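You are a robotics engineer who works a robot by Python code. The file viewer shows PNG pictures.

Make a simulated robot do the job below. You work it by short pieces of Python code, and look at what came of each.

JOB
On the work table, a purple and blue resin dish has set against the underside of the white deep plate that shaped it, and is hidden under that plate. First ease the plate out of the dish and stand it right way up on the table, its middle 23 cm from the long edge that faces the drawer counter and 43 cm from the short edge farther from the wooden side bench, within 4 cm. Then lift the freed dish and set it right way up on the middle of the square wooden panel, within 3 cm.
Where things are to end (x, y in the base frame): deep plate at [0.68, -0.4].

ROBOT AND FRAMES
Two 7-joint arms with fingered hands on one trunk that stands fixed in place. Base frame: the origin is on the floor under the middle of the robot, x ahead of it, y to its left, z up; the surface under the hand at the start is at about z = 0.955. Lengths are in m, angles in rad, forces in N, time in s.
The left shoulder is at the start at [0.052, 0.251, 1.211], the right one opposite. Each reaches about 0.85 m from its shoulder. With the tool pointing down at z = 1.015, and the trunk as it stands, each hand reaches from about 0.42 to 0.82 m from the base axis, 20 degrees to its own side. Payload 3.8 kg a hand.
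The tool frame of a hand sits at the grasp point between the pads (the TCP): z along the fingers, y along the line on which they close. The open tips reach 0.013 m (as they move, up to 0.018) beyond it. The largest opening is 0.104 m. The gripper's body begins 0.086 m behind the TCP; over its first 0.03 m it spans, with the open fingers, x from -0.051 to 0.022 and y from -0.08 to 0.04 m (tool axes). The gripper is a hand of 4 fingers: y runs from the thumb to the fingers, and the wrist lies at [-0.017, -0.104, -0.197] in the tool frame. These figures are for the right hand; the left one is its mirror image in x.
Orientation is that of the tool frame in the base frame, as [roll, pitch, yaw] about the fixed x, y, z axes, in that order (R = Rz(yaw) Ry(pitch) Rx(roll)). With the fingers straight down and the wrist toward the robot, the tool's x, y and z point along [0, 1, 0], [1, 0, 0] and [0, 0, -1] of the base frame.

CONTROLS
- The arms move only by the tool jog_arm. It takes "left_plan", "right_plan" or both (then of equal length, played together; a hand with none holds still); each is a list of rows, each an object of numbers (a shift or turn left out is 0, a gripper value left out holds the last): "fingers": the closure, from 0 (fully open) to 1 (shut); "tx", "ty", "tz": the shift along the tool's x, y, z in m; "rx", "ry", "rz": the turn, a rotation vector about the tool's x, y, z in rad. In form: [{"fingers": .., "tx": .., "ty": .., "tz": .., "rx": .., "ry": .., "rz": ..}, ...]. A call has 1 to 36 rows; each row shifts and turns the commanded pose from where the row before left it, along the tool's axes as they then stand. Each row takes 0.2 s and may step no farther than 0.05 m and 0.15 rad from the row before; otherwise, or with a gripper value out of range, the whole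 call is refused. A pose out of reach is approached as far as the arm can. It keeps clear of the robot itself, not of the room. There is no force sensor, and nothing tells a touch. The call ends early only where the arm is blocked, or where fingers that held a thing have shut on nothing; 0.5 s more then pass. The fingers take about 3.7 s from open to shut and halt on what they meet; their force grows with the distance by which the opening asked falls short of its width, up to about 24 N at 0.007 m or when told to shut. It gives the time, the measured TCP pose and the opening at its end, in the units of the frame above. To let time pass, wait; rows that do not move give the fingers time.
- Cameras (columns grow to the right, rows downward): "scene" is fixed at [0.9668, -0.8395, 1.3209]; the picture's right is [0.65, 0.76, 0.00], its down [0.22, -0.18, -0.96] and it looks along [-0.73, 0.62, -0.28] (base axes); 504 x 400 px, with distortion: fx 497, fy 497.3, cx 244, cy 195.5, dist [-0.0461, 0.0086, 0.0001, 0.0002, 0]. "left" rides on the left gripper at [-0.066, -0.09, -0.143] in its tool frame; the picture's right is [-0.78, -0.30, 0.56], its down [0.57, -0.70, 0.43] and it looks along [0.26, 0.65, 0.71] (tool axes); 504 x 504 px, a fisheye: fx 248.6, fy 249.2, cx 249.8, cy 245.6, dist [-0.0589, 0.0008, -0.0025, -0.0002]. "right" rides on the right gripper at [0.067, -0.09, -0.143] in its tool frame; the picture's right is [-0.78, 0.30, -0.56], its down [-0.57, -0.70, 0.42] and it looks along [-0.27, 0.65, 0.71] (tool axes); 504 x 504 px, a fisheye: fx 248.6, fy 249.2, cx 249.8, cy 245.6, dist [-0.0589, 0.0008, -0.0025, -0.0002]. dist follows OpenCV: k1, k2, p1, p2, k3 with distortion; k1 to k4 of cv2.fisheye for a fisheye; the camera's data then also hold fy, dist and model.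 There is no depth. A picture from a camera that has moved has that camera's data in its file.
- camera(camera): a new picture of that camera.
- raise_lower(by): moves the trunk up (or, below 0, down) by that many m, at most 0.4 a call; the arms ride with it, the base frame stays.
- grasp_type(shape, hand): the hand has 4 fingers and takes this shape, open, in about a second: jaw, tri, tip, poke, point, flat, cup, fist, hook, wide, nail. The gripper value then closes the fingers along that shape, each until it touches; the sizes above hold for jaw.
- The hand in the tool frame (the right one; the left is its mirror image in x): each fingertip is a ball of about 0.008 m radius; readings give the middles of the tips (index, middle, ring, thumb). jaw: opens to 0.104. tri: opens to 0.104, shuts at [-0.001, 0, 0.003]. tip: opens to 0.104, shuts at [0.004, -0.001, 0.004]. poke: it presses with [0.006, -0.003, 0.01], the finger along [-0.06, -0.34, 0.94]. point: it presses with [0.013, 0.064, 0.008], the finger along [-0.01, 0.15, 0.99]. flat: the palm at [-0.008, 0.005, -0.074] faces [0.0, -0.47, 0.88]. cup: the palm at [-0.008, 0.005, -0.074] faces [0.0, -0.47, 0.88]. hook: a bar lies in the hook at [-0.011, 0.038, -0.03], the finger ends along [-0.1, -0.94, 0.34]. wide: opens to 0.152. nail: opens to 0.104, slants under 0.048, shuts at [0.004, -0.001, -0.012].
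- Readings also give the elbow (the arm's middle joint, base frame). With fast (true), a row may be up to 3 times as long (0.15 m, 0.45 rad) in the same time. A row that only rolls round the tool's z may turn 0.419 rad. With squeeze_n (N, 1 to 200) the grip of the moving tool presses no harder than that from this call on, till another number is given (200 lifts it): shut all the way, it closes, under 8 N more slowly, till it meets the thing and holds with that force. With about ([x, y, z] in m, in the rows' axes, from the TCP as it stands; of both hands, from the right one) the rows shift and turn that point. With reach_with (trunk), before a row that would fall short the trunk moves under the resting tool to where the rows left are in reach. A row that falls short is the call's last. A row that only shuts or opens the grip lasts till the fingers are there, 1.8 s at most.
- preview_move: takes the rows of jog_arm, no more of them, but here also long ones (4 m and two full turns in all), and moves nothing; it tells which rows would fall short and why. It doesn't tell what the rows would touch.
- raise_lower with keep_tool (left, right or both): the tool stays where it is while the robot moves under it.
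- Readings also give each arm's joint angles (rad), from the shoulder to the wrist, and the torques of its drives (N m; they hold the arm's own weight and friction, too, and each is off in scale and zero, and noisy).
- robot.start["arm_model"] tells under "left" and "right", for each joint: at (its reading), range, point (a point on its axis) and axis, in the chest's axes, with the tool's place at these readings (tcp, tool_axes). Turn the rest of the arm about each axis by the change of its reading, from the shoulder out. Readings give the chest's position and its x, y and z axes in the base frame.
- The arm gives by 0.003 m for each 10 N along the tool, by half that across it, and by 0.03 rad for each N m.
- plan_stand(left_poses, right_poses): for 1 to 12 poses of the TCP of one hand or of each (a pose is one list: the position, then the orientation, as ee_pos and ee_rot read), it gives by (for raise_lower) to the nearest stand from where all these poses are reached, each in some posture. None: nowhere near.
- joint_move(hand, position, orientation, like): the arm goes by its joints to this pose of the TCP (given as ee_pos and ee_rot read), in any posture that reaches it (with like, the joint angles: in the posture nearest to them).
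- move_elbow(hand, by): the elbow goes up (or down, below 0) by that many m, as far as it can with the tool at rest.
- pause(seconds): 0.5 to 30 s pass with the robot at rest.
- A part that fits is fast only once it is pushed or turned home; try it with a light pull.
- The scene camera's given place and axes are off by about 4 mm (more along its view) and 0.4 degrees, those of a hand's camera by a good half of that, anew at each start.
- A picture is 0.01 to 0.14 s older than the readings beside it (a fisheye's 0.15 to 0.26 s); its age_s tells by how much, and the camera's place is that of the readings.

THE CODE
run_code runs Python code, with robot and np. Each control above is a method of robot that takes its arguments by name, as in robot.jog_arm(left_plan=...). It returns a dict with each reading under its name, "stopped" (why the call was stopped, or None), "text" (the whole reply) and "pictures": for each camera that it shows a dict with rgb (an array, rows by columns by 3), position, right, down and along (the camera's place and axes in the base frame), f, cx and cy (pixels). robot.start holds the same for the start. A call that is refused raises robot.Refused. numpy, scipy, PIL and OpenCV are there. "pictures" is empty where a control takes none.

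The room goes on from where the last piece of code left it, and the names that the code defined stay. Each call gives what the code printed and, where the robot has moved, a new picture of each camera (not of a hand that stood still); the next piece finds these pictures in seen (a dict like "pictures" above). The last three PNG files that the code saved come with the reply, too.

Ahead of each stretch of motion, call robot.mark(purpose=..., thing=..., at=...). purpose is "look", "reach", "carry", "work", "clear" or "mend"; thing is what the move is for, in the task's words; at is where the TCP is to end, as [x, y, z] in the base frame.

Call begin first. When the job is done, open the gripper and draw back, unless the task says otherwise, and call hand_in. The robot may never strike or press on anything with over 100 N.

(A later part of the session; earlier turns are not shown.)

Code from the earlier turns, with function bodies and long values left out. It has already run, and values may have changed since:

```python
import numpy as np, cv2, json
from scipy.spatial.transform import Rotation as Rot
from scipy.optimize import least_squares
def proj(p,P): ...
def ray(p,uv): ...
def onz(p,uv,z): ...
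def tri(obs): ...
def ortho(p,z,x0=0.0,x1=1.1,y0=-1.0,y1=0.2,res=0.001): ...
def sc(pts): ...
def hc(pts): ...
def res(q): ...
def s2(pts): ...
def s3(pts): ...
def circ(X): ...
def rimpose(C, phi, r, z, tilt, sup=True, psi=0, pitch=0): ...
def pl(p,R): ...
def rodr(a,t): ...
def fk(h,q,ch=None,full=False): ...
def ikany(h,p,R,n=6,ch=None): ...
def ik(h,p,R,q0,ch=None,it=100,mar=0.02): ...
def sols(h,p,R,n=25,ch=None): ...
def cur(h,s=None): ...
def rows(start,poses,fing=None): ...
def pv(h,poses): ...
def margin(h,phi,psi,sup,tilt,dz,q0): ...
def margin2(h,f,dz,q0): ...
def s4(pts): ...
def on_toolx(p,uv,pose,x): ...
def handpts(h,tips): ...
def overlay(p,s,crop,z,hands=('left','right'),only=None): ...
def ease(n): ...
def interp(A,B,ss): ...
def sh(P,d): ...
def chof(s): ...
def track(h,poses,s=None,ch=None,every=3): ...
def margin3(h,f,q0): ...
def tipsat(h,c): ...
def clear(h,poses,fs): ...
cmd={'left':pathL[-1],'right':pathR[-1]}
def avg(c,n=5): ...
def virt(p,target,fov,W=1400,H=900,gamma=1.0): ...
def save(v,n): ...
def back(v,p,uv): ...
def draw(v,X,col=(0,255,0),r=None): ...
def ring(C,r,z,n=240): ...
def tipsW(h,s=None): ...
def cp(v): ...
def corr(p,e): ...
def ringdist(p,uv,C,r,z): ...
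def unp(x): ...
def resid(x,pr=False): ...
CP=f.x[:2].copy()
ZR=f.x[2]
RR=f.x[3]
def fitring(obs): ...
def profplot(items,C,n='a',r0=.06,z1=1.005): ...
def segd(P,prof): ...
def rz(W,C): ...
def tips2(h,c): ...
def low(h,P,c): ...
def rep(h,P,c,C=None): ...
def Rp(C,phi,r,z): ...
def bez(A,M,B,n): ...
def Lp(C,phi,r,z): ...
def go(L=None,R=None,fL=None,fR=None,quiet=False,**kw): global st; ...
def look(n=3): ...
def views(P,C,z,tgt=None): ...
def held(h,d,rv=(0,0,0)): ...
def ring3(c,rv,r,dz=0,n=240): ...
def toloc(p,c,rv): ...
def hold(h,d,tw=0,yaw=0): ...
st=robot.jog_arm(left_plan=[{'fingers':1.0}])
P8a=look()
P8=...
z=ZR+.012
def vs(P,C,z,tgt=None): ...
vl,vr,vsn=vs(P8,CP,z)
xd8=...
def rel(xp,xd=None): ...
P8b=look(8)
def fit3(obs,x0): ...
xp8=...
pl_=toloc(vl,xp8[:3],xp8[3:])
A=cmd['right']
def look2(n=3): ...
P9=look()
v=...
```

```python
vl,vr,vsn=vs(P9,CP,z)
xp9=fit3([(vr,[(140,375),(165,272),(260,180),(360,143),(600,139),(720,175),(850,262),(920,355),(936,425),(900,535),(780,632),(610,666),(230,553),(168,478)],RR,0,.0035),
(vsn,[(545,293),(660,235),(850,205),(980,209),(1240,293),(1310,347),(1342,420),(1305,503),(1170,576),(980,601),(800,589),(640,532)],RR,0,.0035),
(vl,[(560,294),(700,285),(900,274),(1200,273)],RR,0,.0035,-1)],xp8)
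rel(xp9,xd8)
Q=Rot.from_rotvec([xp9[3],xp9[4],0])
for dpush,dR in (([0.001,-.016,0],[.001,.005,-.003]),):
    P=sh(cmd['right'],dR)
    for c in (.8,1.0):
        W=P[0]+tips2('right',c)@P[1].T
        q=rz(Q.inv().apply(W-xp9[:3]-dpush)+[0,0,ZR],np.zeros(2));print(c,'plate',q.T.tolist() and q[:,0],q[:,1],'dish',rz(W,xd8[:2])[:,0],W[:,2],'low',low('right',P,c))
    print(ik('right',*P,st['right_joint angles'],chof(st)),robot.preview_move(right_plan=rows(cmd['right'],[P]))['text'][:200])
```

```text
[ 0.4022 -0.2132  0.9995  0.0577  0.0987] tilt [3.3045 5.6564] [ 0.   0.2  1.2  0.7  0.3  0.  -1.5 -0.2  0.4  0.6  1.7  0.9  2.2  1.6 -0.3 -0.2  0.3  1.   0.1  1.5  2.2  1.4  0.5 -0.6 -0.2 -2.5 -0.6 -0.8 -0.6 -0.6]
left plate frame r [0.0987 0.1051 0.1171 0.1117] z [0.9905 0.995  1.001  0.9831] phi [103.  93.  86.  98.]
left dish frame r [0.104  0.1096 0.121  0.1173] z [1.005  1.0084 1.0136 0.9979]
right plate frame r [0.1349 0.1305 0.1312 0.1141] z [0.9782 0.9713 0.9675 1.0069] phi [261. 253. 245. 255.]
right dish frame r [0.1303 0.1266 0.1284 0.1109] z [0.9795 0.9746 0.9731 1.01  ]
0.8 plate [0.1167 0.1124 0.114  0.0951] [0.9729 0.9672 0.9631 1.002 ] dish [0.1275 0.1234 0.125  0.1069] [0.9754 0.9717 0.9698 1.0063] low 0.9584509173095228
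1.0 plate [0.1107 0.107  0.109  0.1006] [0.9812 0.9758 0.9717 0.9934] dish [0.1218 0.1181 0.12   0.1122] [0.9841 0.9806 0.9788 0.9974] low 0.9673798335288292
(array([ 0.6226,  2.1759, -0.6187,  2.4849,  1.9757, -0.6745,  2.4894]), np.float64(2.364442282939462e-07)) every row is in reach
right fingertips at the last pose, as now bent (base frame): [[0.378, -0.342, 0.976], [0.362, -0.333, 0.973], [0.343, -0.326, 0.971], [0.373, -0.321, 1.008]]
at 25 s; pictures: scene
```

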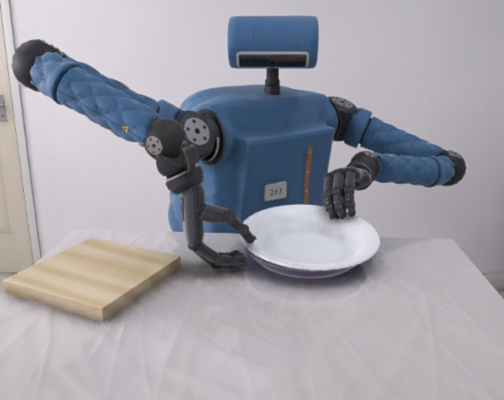

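```python
def about(P,c,rv,d=(0,0,0)):
    Q=Rot.from_rotvec(rv).as_matrix();c=np.array(c,float);return (c+Q@(P[0]-c)+np.array(d,float),Q@P[1])
AL,AR=cmd['left'],cmd['right'];dpush=np.array([0.001,-.015,0])
ss=ease(6)
pathL=[sh(AL,dpush*s) for s in ss];pathR=[about(AR,xp9[:3]+dpush,[0,0,np.radians(4)*s],np.array([.0008,.004,.001])*s) for s in ss]
W=pathR[-1][0]+tips2('right',1)@pathR[-1][1].T
print(rz(Q.inv().apply(W-xp9[:3]-dpush)+[0,0,ZR],np.zeros(2)).T,rz(W,xd8[:2]).T)
robot.mark(purpose='mend',thing='white deep plate',at=[float(v) for v in pathR[-1][0]])
go(pathL,pathR,quiet=True)
P10=look();xg=xp9+np.r_[dpush,0,0]
for v,nm in zip(vs(P10,CP,z),'abc'):
    draw(v,ring3(xg[:3],xg[3:],RR),(255,0,0));draw(v,tipsW('right'),r=.007)
    if nm!='b':draw(v,ring3(xd8[:3],xd8[3:],.087,.001,100),(0,255,255))
    save(v,nm)
print(st['left_fingertips'])
```

```text
[[0.1126 0.1089 0.1109 0.1024]
 [0.9862 0.9808 0.9767 0.9982]] [[0.1228 0.1192 0.1211 0.1132]
 [0.9881 0.9846 0.9828 1.0014]]
stopped None
left err [ 0.0012 -0.0004 -0.002 ] [-0.0049  0.0027  0.0028]
right err [-0.0003 -0.0004  0.0007] [-0.0023 -0.     -0.0048]
[[-0.0076, 0.0099, 0.0026], [0.0112, 0.0074, 0.0034], [0.0298, 0.0039, 0.0001], [0.0004, -0.0051, 0.0006]]
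at 26 s; pictures: scene, right, left, a.png, b.png, c.png
```

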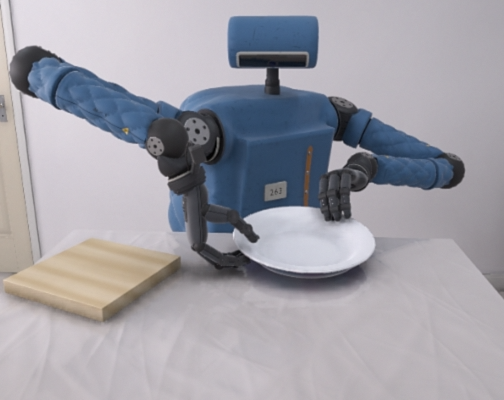

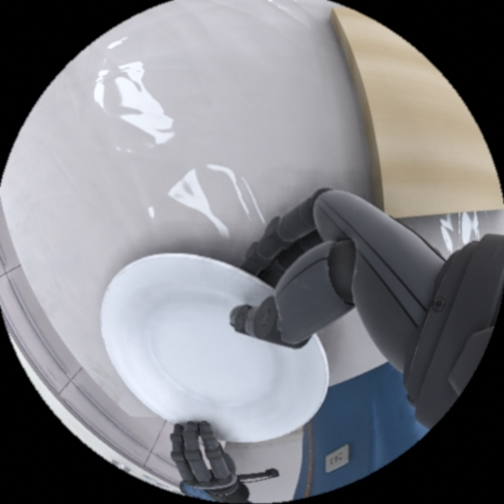

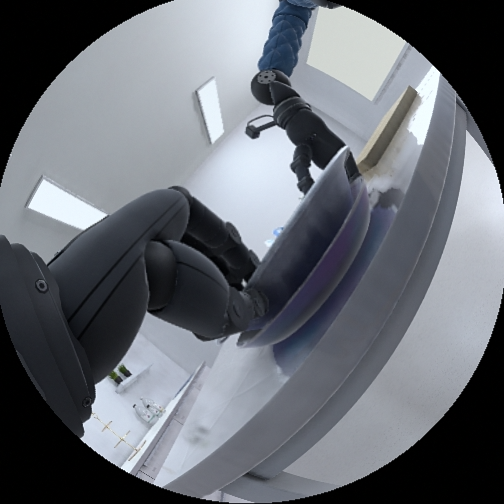

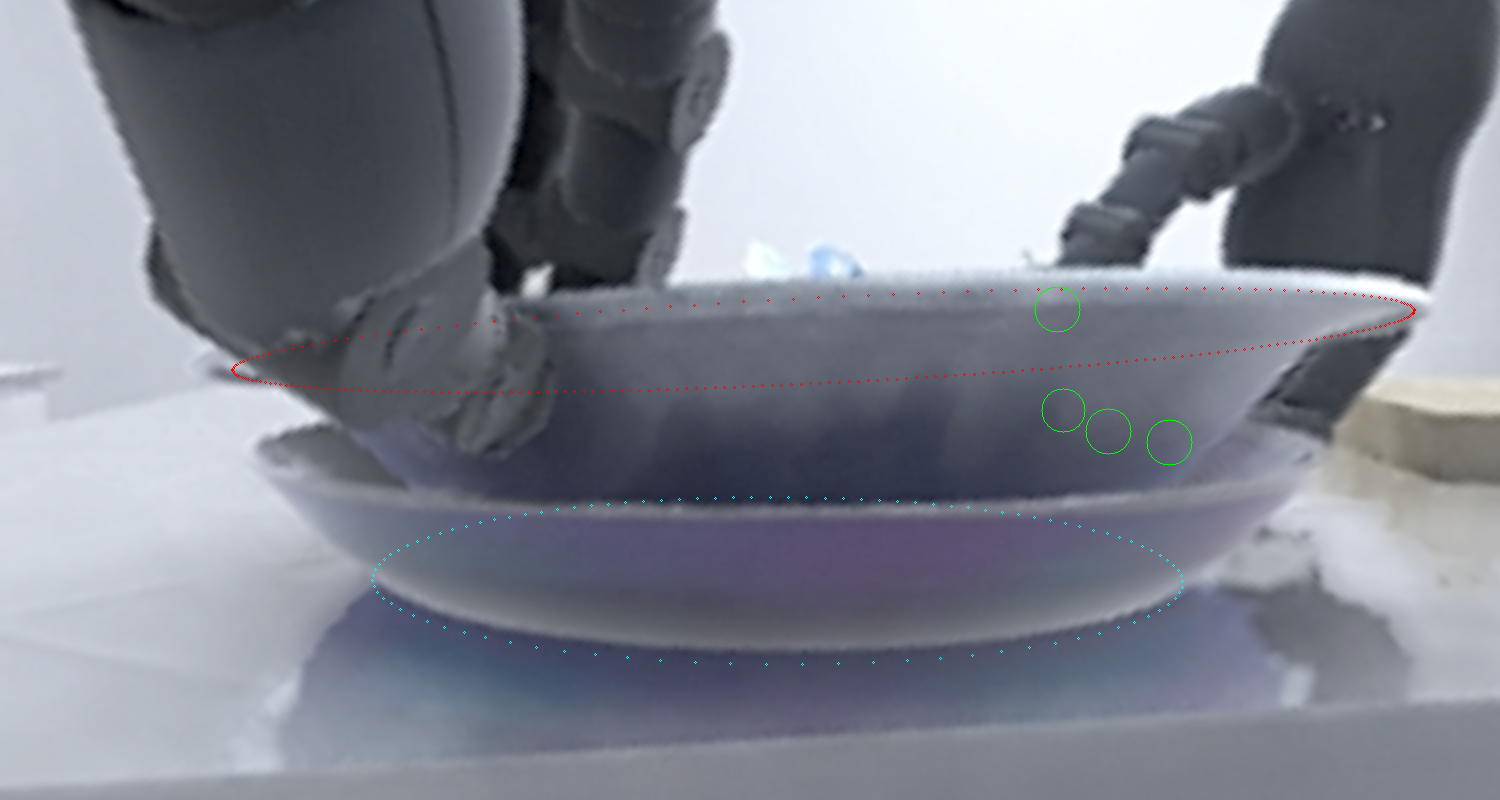

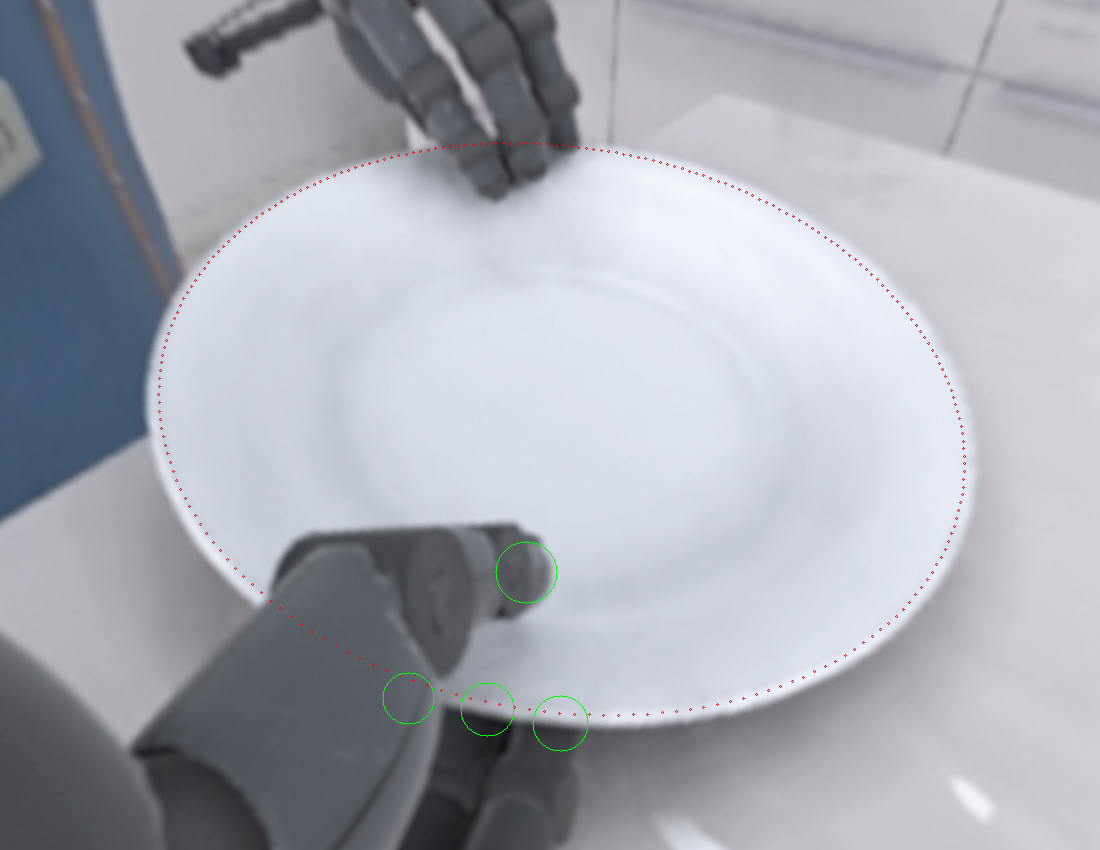

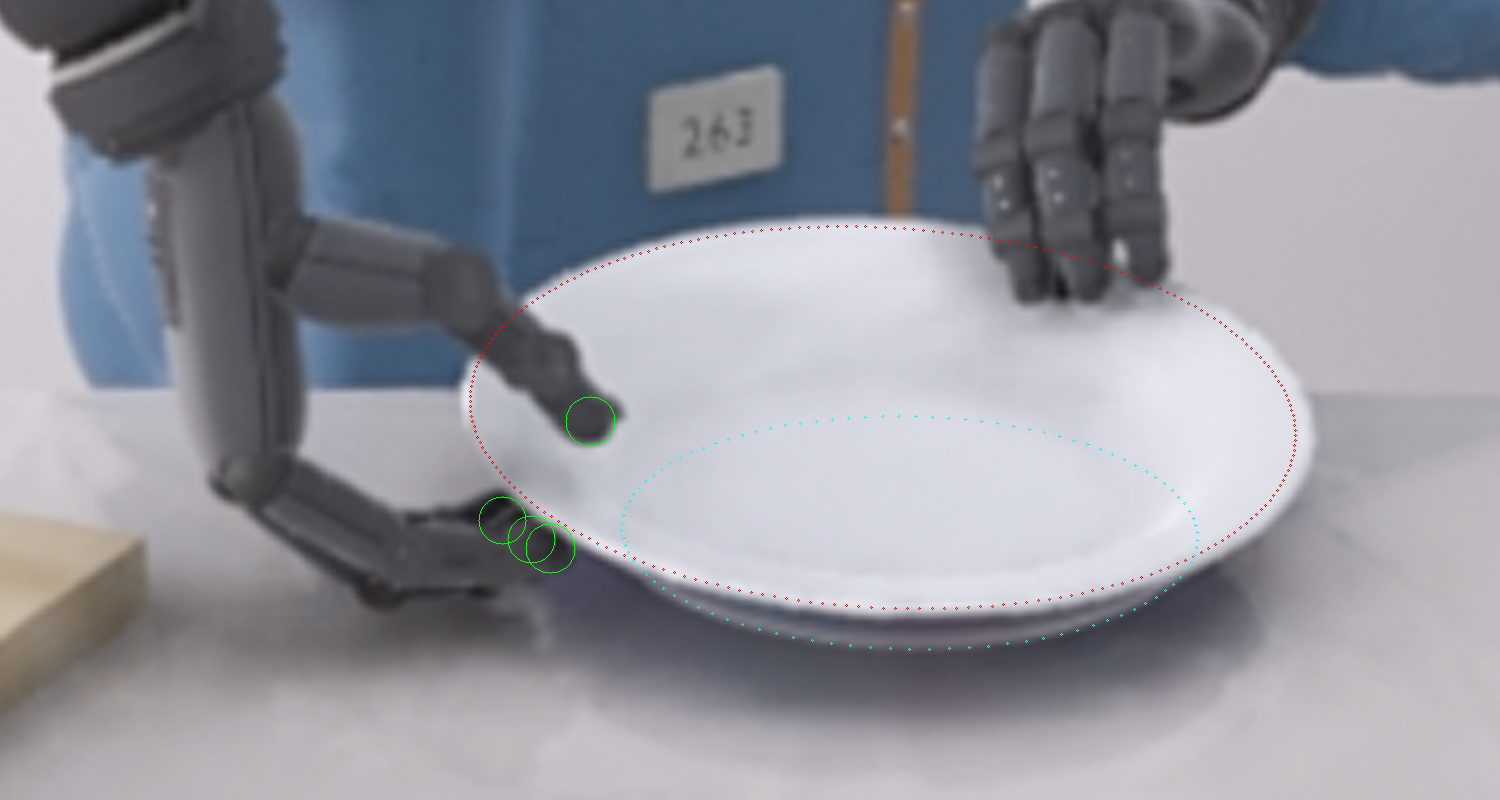

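```python
st=robot.jog_arm(right_plan=[{'fingers':1.0}]);print(st['stopped'],st['right_gripper_width'],st['right_fingertips']);rel(xg,xd8)
robot.mark(purpose='carry',thing='white deep plate',at=[0.665,-0.51,0.987])
AL,AR=cmd['left'],cmd['right'];ss=ease(7)
go([sh(AL,[0,0,.008*s]) for s in ss],[sh(AR,[0,0,.015*s]) for s in ss])
P11=look();C11=np.array([.403,-.228]);views(P11,C11,ZR+.02)
```

```text
None 0.0003 [[0.007, 0.0076, 0.0046], [-0.0105, 0.0074, 0.0039], [-0.0306, 0.0022, 0.0007], [0.0, -0.0068, 0.0017]]
left plate frame r [0.099  0.1045 0.1175 0.112 ] z [0.9906 0.9948 1.0011 0.9832] phi [103.  93.  86.  98.]
left dish frame r [0.0895 0.094  0.1064 0.1026] z [1.0051 1.0081 1.0138 0.998 ]
right plate frame r [0.1122 0.1091 0.1082 0.1051] z [0.9866 0.9818 0.9816 0.9978] phi [262. 253. 242. 257.]
right dish frame r [0.1225 0.1193 0.1185 0.1158] z [0.9885 0.9857 0.9879 1.0009]
stopped None
clock: 29.7
left_ee_pos: [0.3855, -0.121, 1.01]
left_ee_rot: [2.285, -0.313, 0.419]
left_gripper_width: 0.0028
left_shape: jaw
left_fingertips: [[-0.0076, 0.0099, 0.0026], [0.0113, 0.0077, 0.0045], [0.0298, 0.0039, 0.0001], [0.0003, -0.0031, 0.0004]]
left_joint angles: [1.33, 0.463, -1.48, 2.375, -0.014, -0.775, 0.92]
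left_joint torques: [11.73, -0.86, 7.83, 1.7, -0.69, 0.45, 0.15]
left_elbow: [0.3567, 0.3699, 1.0203]
right_ee_pos: [0.3786, -0.3345, 1.0111]
right_ee_rot: [-2.08, -0.191, -0.438]
right_gripper_width: 0.0003
right_shape: jaw
right_fingertips: [[0.007, 0.0076, 0.0046], [-0.0105, 0.0074, 0.0039], [-0.0306, 0.0022, 0.0007], [0.0, -0.0068, 0.0017]]
right_joint angles: [0.672, 2.15, -0.567, 2.429, 2.079, -0.791, 2.377]
right_joint torques: [5.94, 7.25, 6.37, -2.08, 0.15, 0.77, -0.05]
right_elbow: [0.0127, -0.5263, 1.2853]
left joints allow a turn about the tool's z of: [3.142, -0.175]
right joints allow a turn about the tool's z of: [1.396, -0.175]
trunk travel left (down, up): [-0.282, 0.474]
chest position: [0.0571, -0.0015, 1.1315]
chest axes: [[0.9892, 0.0002, -0.1464], [0.0, 1.0, 0.0011], [0.1464, -0.0011, 0.9892]]
left err [ 0.0004 -0.0014 -0.0019] [-0.0063 -0.0012  0.0029]
right err [-0.0006  0.0007  0.0005] [-0.0023  0.0022 -0.006 ]
at 30 s; pictures: scene, right, left, a.png, b.png, c.png
```

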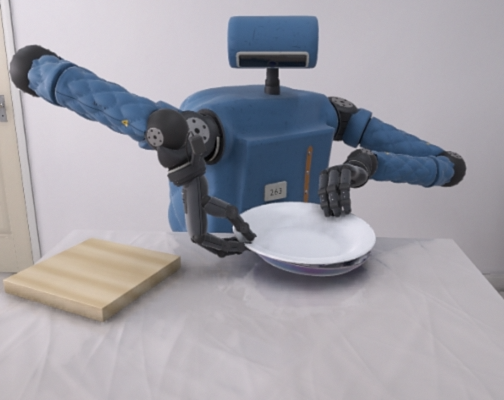

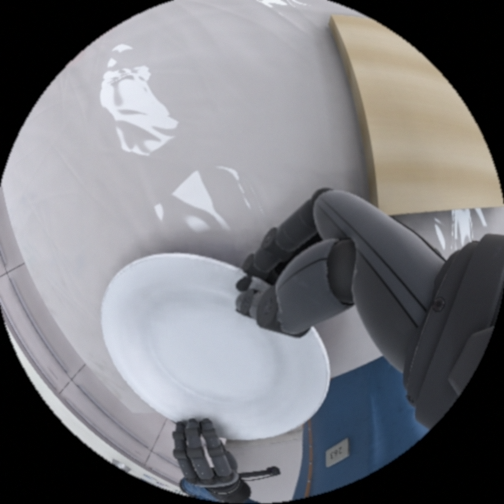

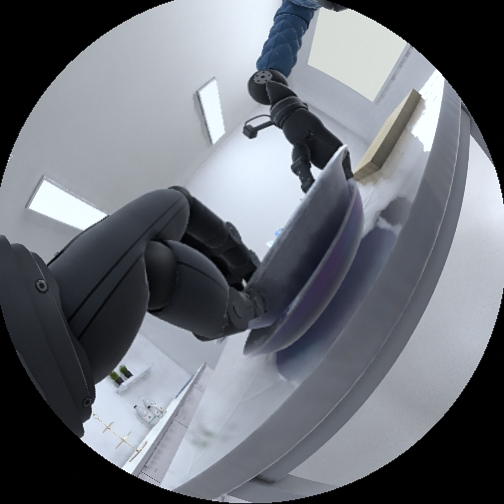

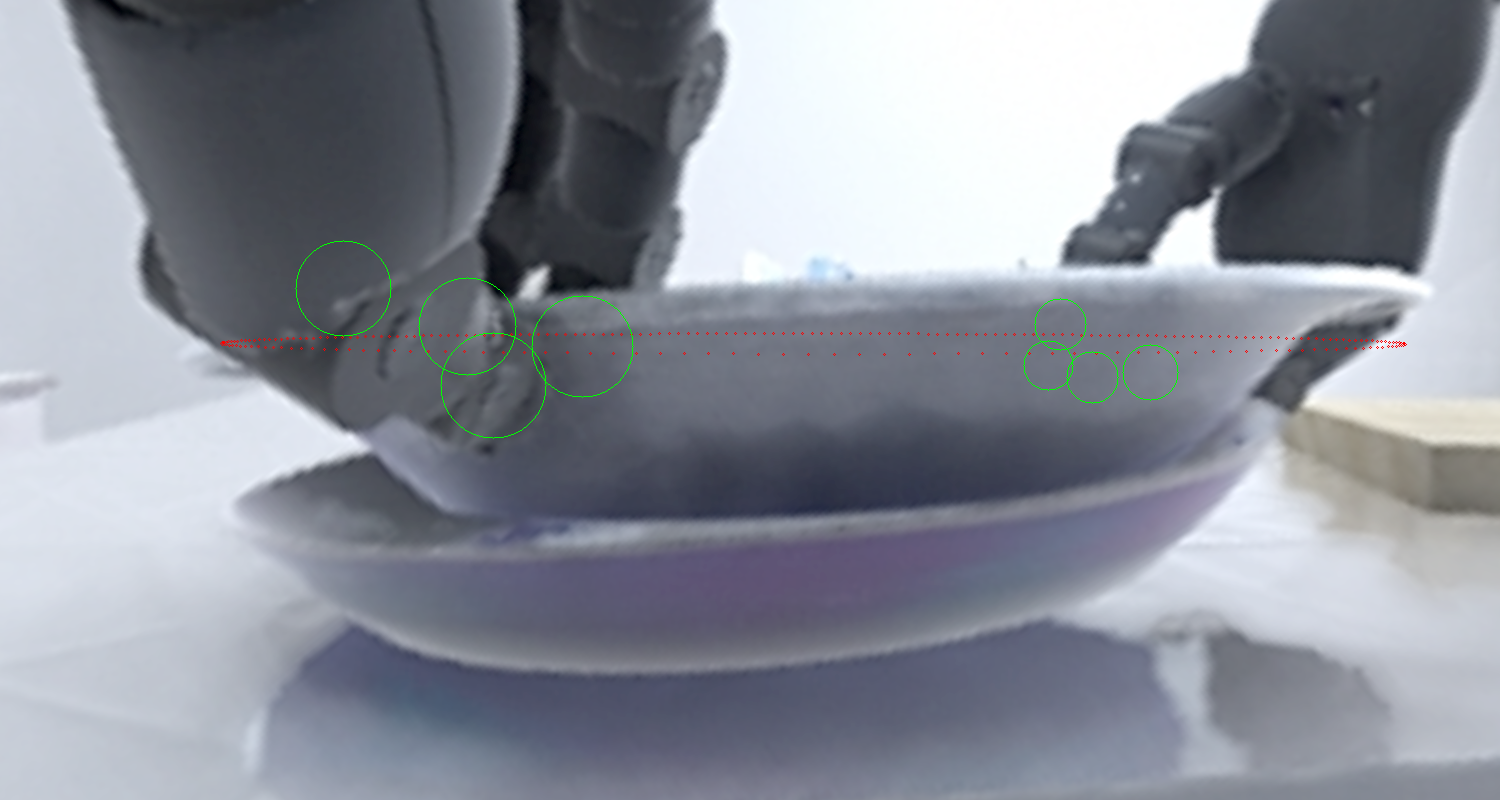

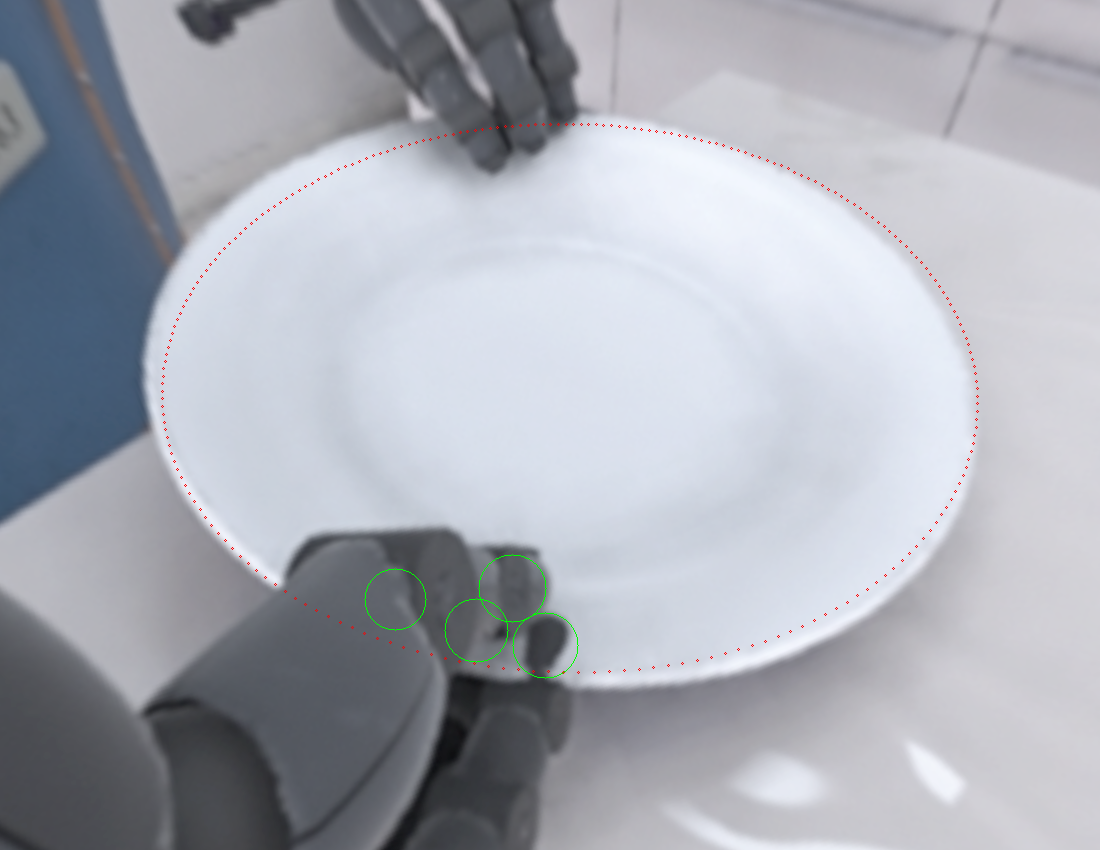

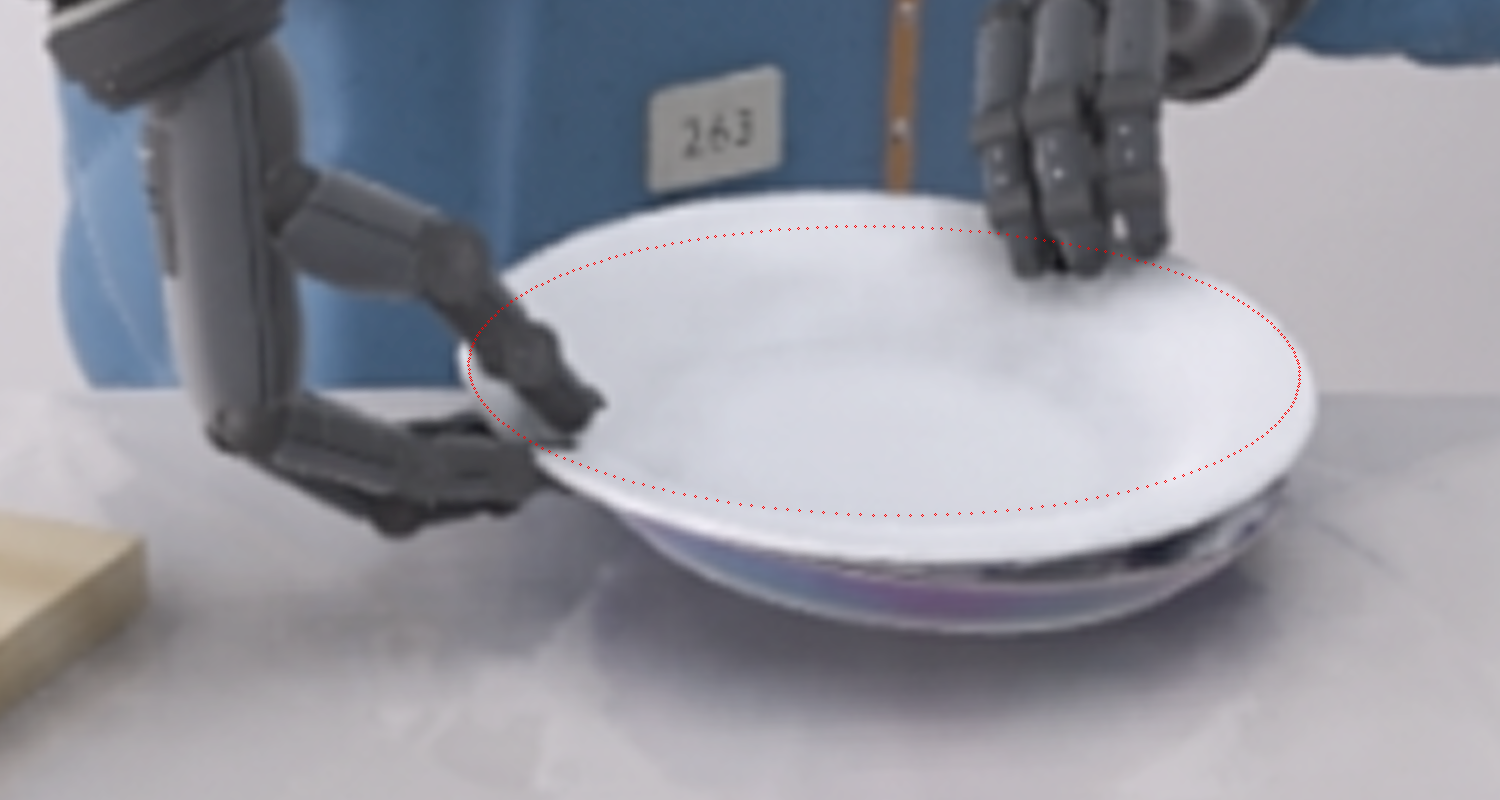

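```python
vl,vr,vsn=vs(P11,C11,ZR+.02)
xp11=fit3([(vr,[(141,370),(168,268),(260,180),(370,128),(640,117),(760,150),(880,228),(960,325),(980,415),(945,540),(800,655),(620,689),(230,552),(170,472)],RR,0,.0035),
(vsn,[(540,252),(660,211),(850,188),(950,196),(1220,275),(1290,335),(1318,405),(1280,478),(1150,543),(980,563),(800,551),(640,512),(458,350)],RR,0,.0035),
(vl,[(600,292),(700,284),(900,273),(1150,264)],RR,0,.0035,-1)],xp9+[0,-.015,.012,0,0])
xd11=fit3([(vl,[(228,512),(260,480),(330,461),(270,540),(400,560),(600,559),(800,541),(1000,513),(1150,484),(1240,456),(1284,418)],.1095,.0255,0),(vl,[(380,640),(500,667),(620,674),(780,665),(950,641),(1050,615)],.087,.001,0),(vsn,[(720,580),(800,609),(900,629),(1000,634),(1100,621),(1180,592)],.087,.001,0),(vsn,[(800,570),(900,584),(1000,590),(1100,585),(1200,564),(1270,528)],.1095,.0255,0)],np.r_[CP,.965,0,0.1])
rel(xp11)
Qd=Rot.from_rotvec([xd11[3],xd11[4],0]);Q=Rot.from_rotvec([xp11[3],xp11[4],0])
W=Qd.inv().apply(tipsW('right')-xd11[:3])+[0,0,.955];print('right tips in dish frame',rz(W,np.zeros(2)).T)
X=Q.inv().apply(ring3(xd11[:3],xd11[3:],.1095,.026,25)-xp11[:3])+[0,0,ZR]
for a,q in zip(range(0,361,15),rz(X,np.zeros(2))):
    if 150<=a<=300:print(a,q)
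P11b=look(8)
save(virt(P11b['left'],[C11[0]-.085,C11[1]-.03,0.998],20,1200,900,0.6),'a')
v=cp(vl);draw(v,ring3(xd11[:3],xd11[3:],.1095,.0255),(0,255,0));draw(v,ring3(xd11[:3],xd11[3:],.087,.001),(0,255,255));save(v,'b')
v=virt(P11b['scene'],tipsW('right')[0]+[0.01,0.01,-.015],11,1200,900,0.7);draw(v,ring3(xd11[:3],xd11[3:],.1095,.0255,500),(0,255,0));draw(v,ring3(xd11[:3],xd11[3:],.1095,.0255,500)*[1,1,-1]+[0,0,1.91],(255,255,0));draw(v,tipsW('right'),r=.007);save(v,'c')
```

```text
[ 0.405  -0.2272  1.0124  0.0236  0.0763] tilt [1.3504 4.3703] [ 1.2  1.4 -0.3  0.3  0.9  2.2  0.6  1.  -0.2 -0.2  0.3 -0.2  0.2  0.3  0.1 -0.3  1.4  0.8  0.2 -0.8  0.4  1.3  1.8  0.6 -0.2 -0.4  1.4 -1.4 -1.2 -1.1 -0.7]
[ 0.4098 -0.2196  0.9622 -0.0506  0.0619] tilt [-2.8983  3.5467] [-0.2  2.3  2.1  0.   1.2  1.3  0.7  0.1 -0.1 -0.2  3.8  0.2 -0.   0.2 -0.1 -0.1 -0.2 -0.5 -0.3  0.   0.2 -0.   1.3  1.5  0.6  0.4  0.3  0.2  0.6]
left plate frame r [0.0978 0.1028 0.1153 0.1097] z [0.9894 0.9936 1.     0.984 ] phi [104.  94.  87. 100.]
right plate frame r [0.1123 0.1093 0.1089 0.1056] z [0.9853 0.9811 0.9816 0.9969] phi [261. 252. 241. 256.]
right tips in dish frame [[0.1228 0.1204 0.1208 0.1174]
 [0.9889 0.9855 0.9869 1.0013]]
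150 [0.107  0.9634]
165 [0.1041 0.9652]
180 [0.1016 0.9673]
195 [0.0996 0.9694]
210 [0.0982 0.9715]
225 [0.0977 0.9735]
240 [0.098  0.9751]
255 [0.0992 0.9763]
270 [0.1012 0.9769]
285 [0.1037 0.9771]
300 [0.1067 0.9767]
at 30 s; pictures: a.png, b.png, c.png
```

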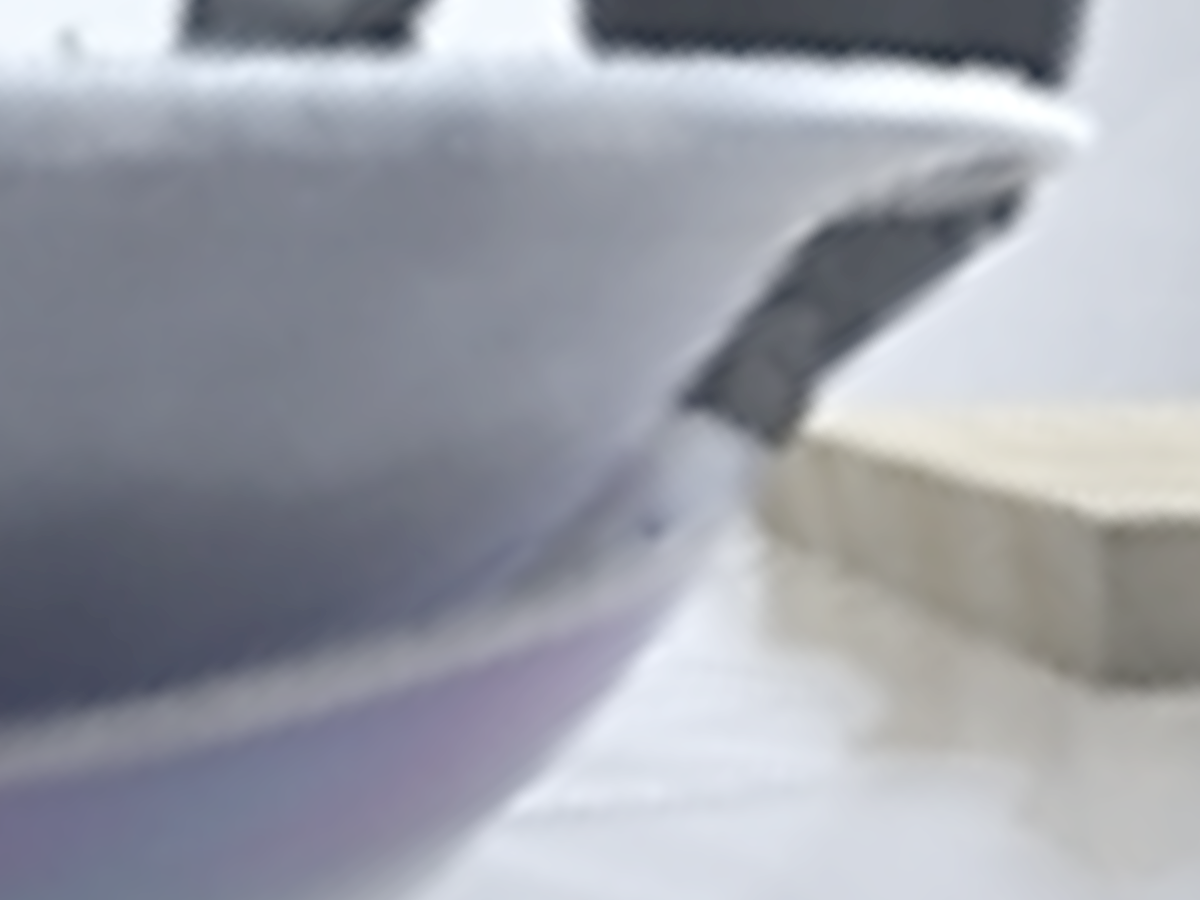

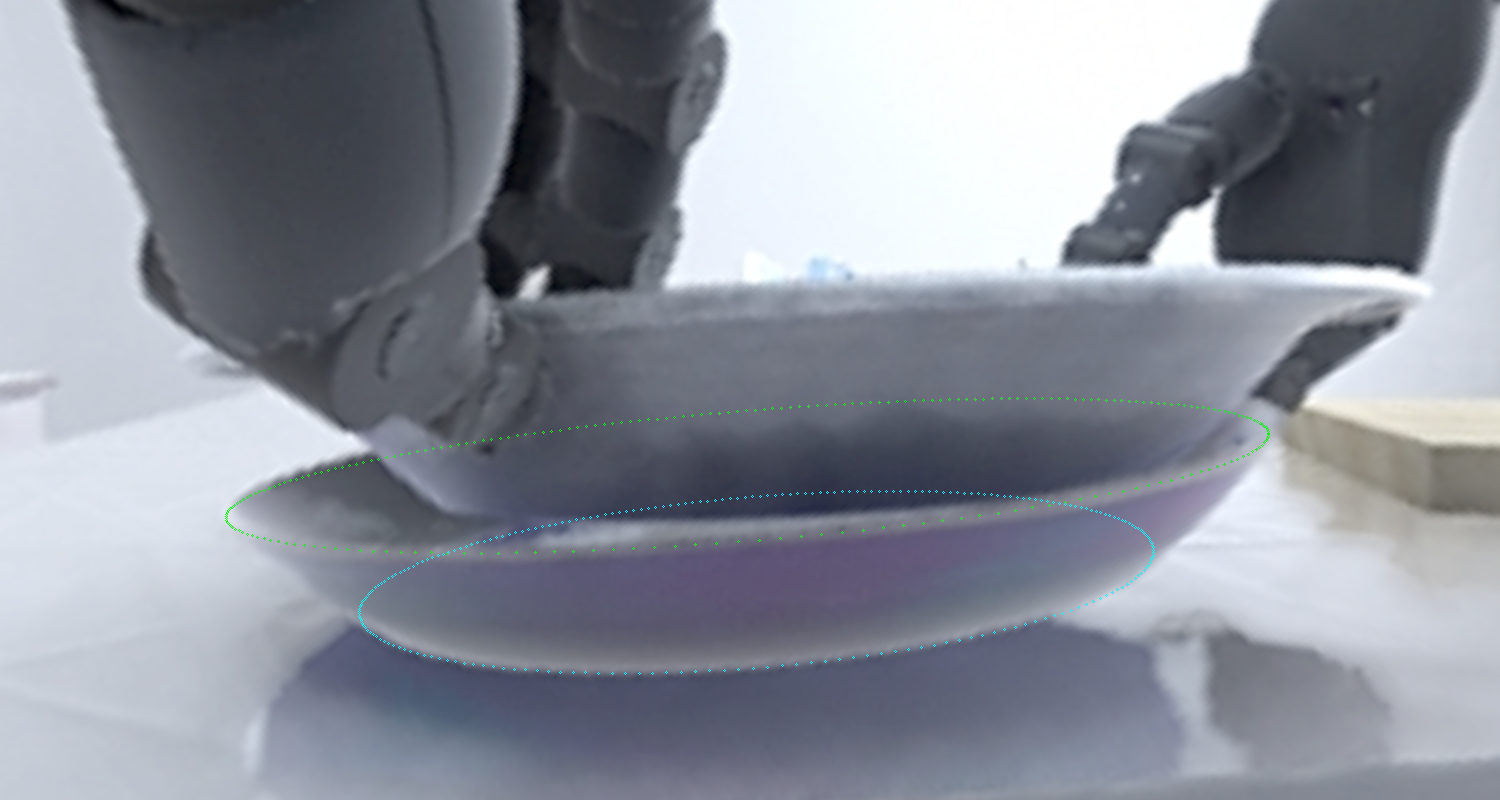

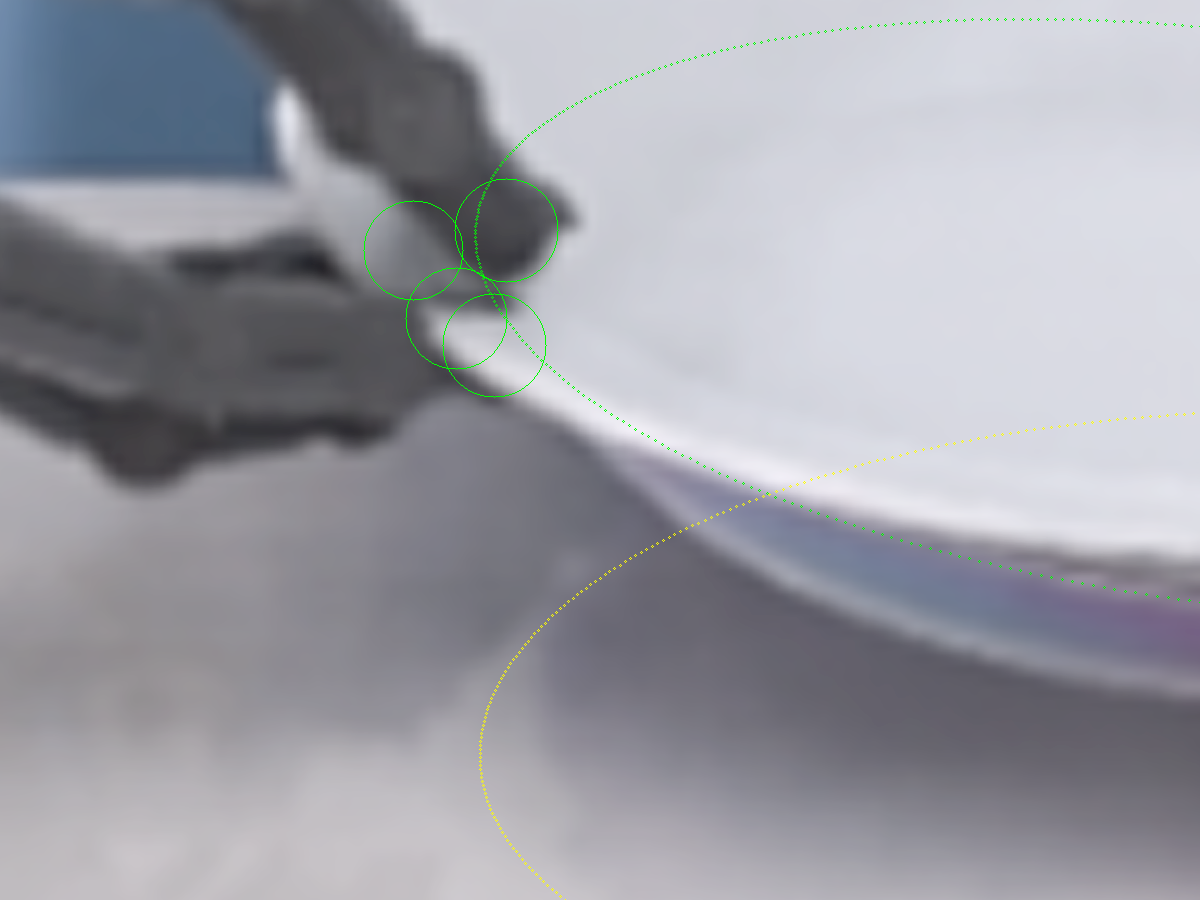

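```python
AR=cmd['right'];oR=np.array([np.cos(np.radians(252)),np.sin(np.radians(252)),0])
robot.mark(purpose='mend',thing='white deep plate',at=[float(v) for v in AR[0]+[0,0,.006]])
path=[sh(AR,[0,0,-.0145*s]) for s in ease(5)];fs=[None]*5
path+=[sh(AR,oR*.004*s+[0,0,-.0145]) for s in (0,.5,1)];fs+=[.91]*3
path+=[sh(AR,oR*.004+[0,0,-.0145+.0215*s]) for s in ease(7)];fs+=[None]*7
go(None,path,None,fs)
P12=look();views(P12,C11,ZR+.02)
```

```text
stopped None
clock: 33.8
left_ee_pos: [0.3854, -0.1207, 1.0097]
left_ee_rot: [2.286, -0.308, 0.416]
left_gripper_width: 0.0021
left_shape: jaw
left_fingertips: [[-0.0076, 0.0099, 0.0026], [0.0112, 0.007, 0.0035], [0.0297, 0.0006, -0.0005], [0.0001, -0.0047, 0.0023]]
left_joint angles: [1.33, 0.464, -1.48, 2.375, -0.012, -0.771, 0.922]
left_joint torques: [12.47, -0.77, 7.63, 0.9, -0.7, 0.57, -0.08]
left_elbow: [0.3539, 0.3674, 1.0189]
right_ee_pos: [0.3763, -0.3384, 1.0176]
right_ee_rot: [-2.081, -0.192, -0.432]
right_gripper_width: 0.0106
right_shape: jaw
right_fingertips: [[0.0087, 0.0129, 0.0037], [-0.0116, 0.013, 0.0042], [-0.0308, 0.012, 0.0013], [0.0001, -0.0128, 0.0031]]
right_joint angles: [0.702, 2.155, -0.576, 2.414, 2.114, -0.819, 2.339]
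right_joint torques: [4.94, 7.39, 6.28, -1.5, 0.21, 0.57, -0.13]
right_elbow: [0.0083, -0.5271, 1.2788]
right joints allow a turn about the tool's z of: [1.396, -0.175]
trunk travel left (down, up): [-0.282, 0.474]
chest position: [0.0571, -0.0014, 1.1315]
chest axes: [[0.9892, 0.0002, -0.1463], [0.0, 1.0, 0.0011], [0.1463, -0.0011, 0.9892]]
left err [ 0.0003 -0.0011 -0.0022] [-0.0075  0.0038  0.0002]
right err [-0.0016  0.0006  0.    ] [-0.0036  0.0017 -0.0002]
at 34 s; pictures: scene, right, a.png, b.png, c.png
```

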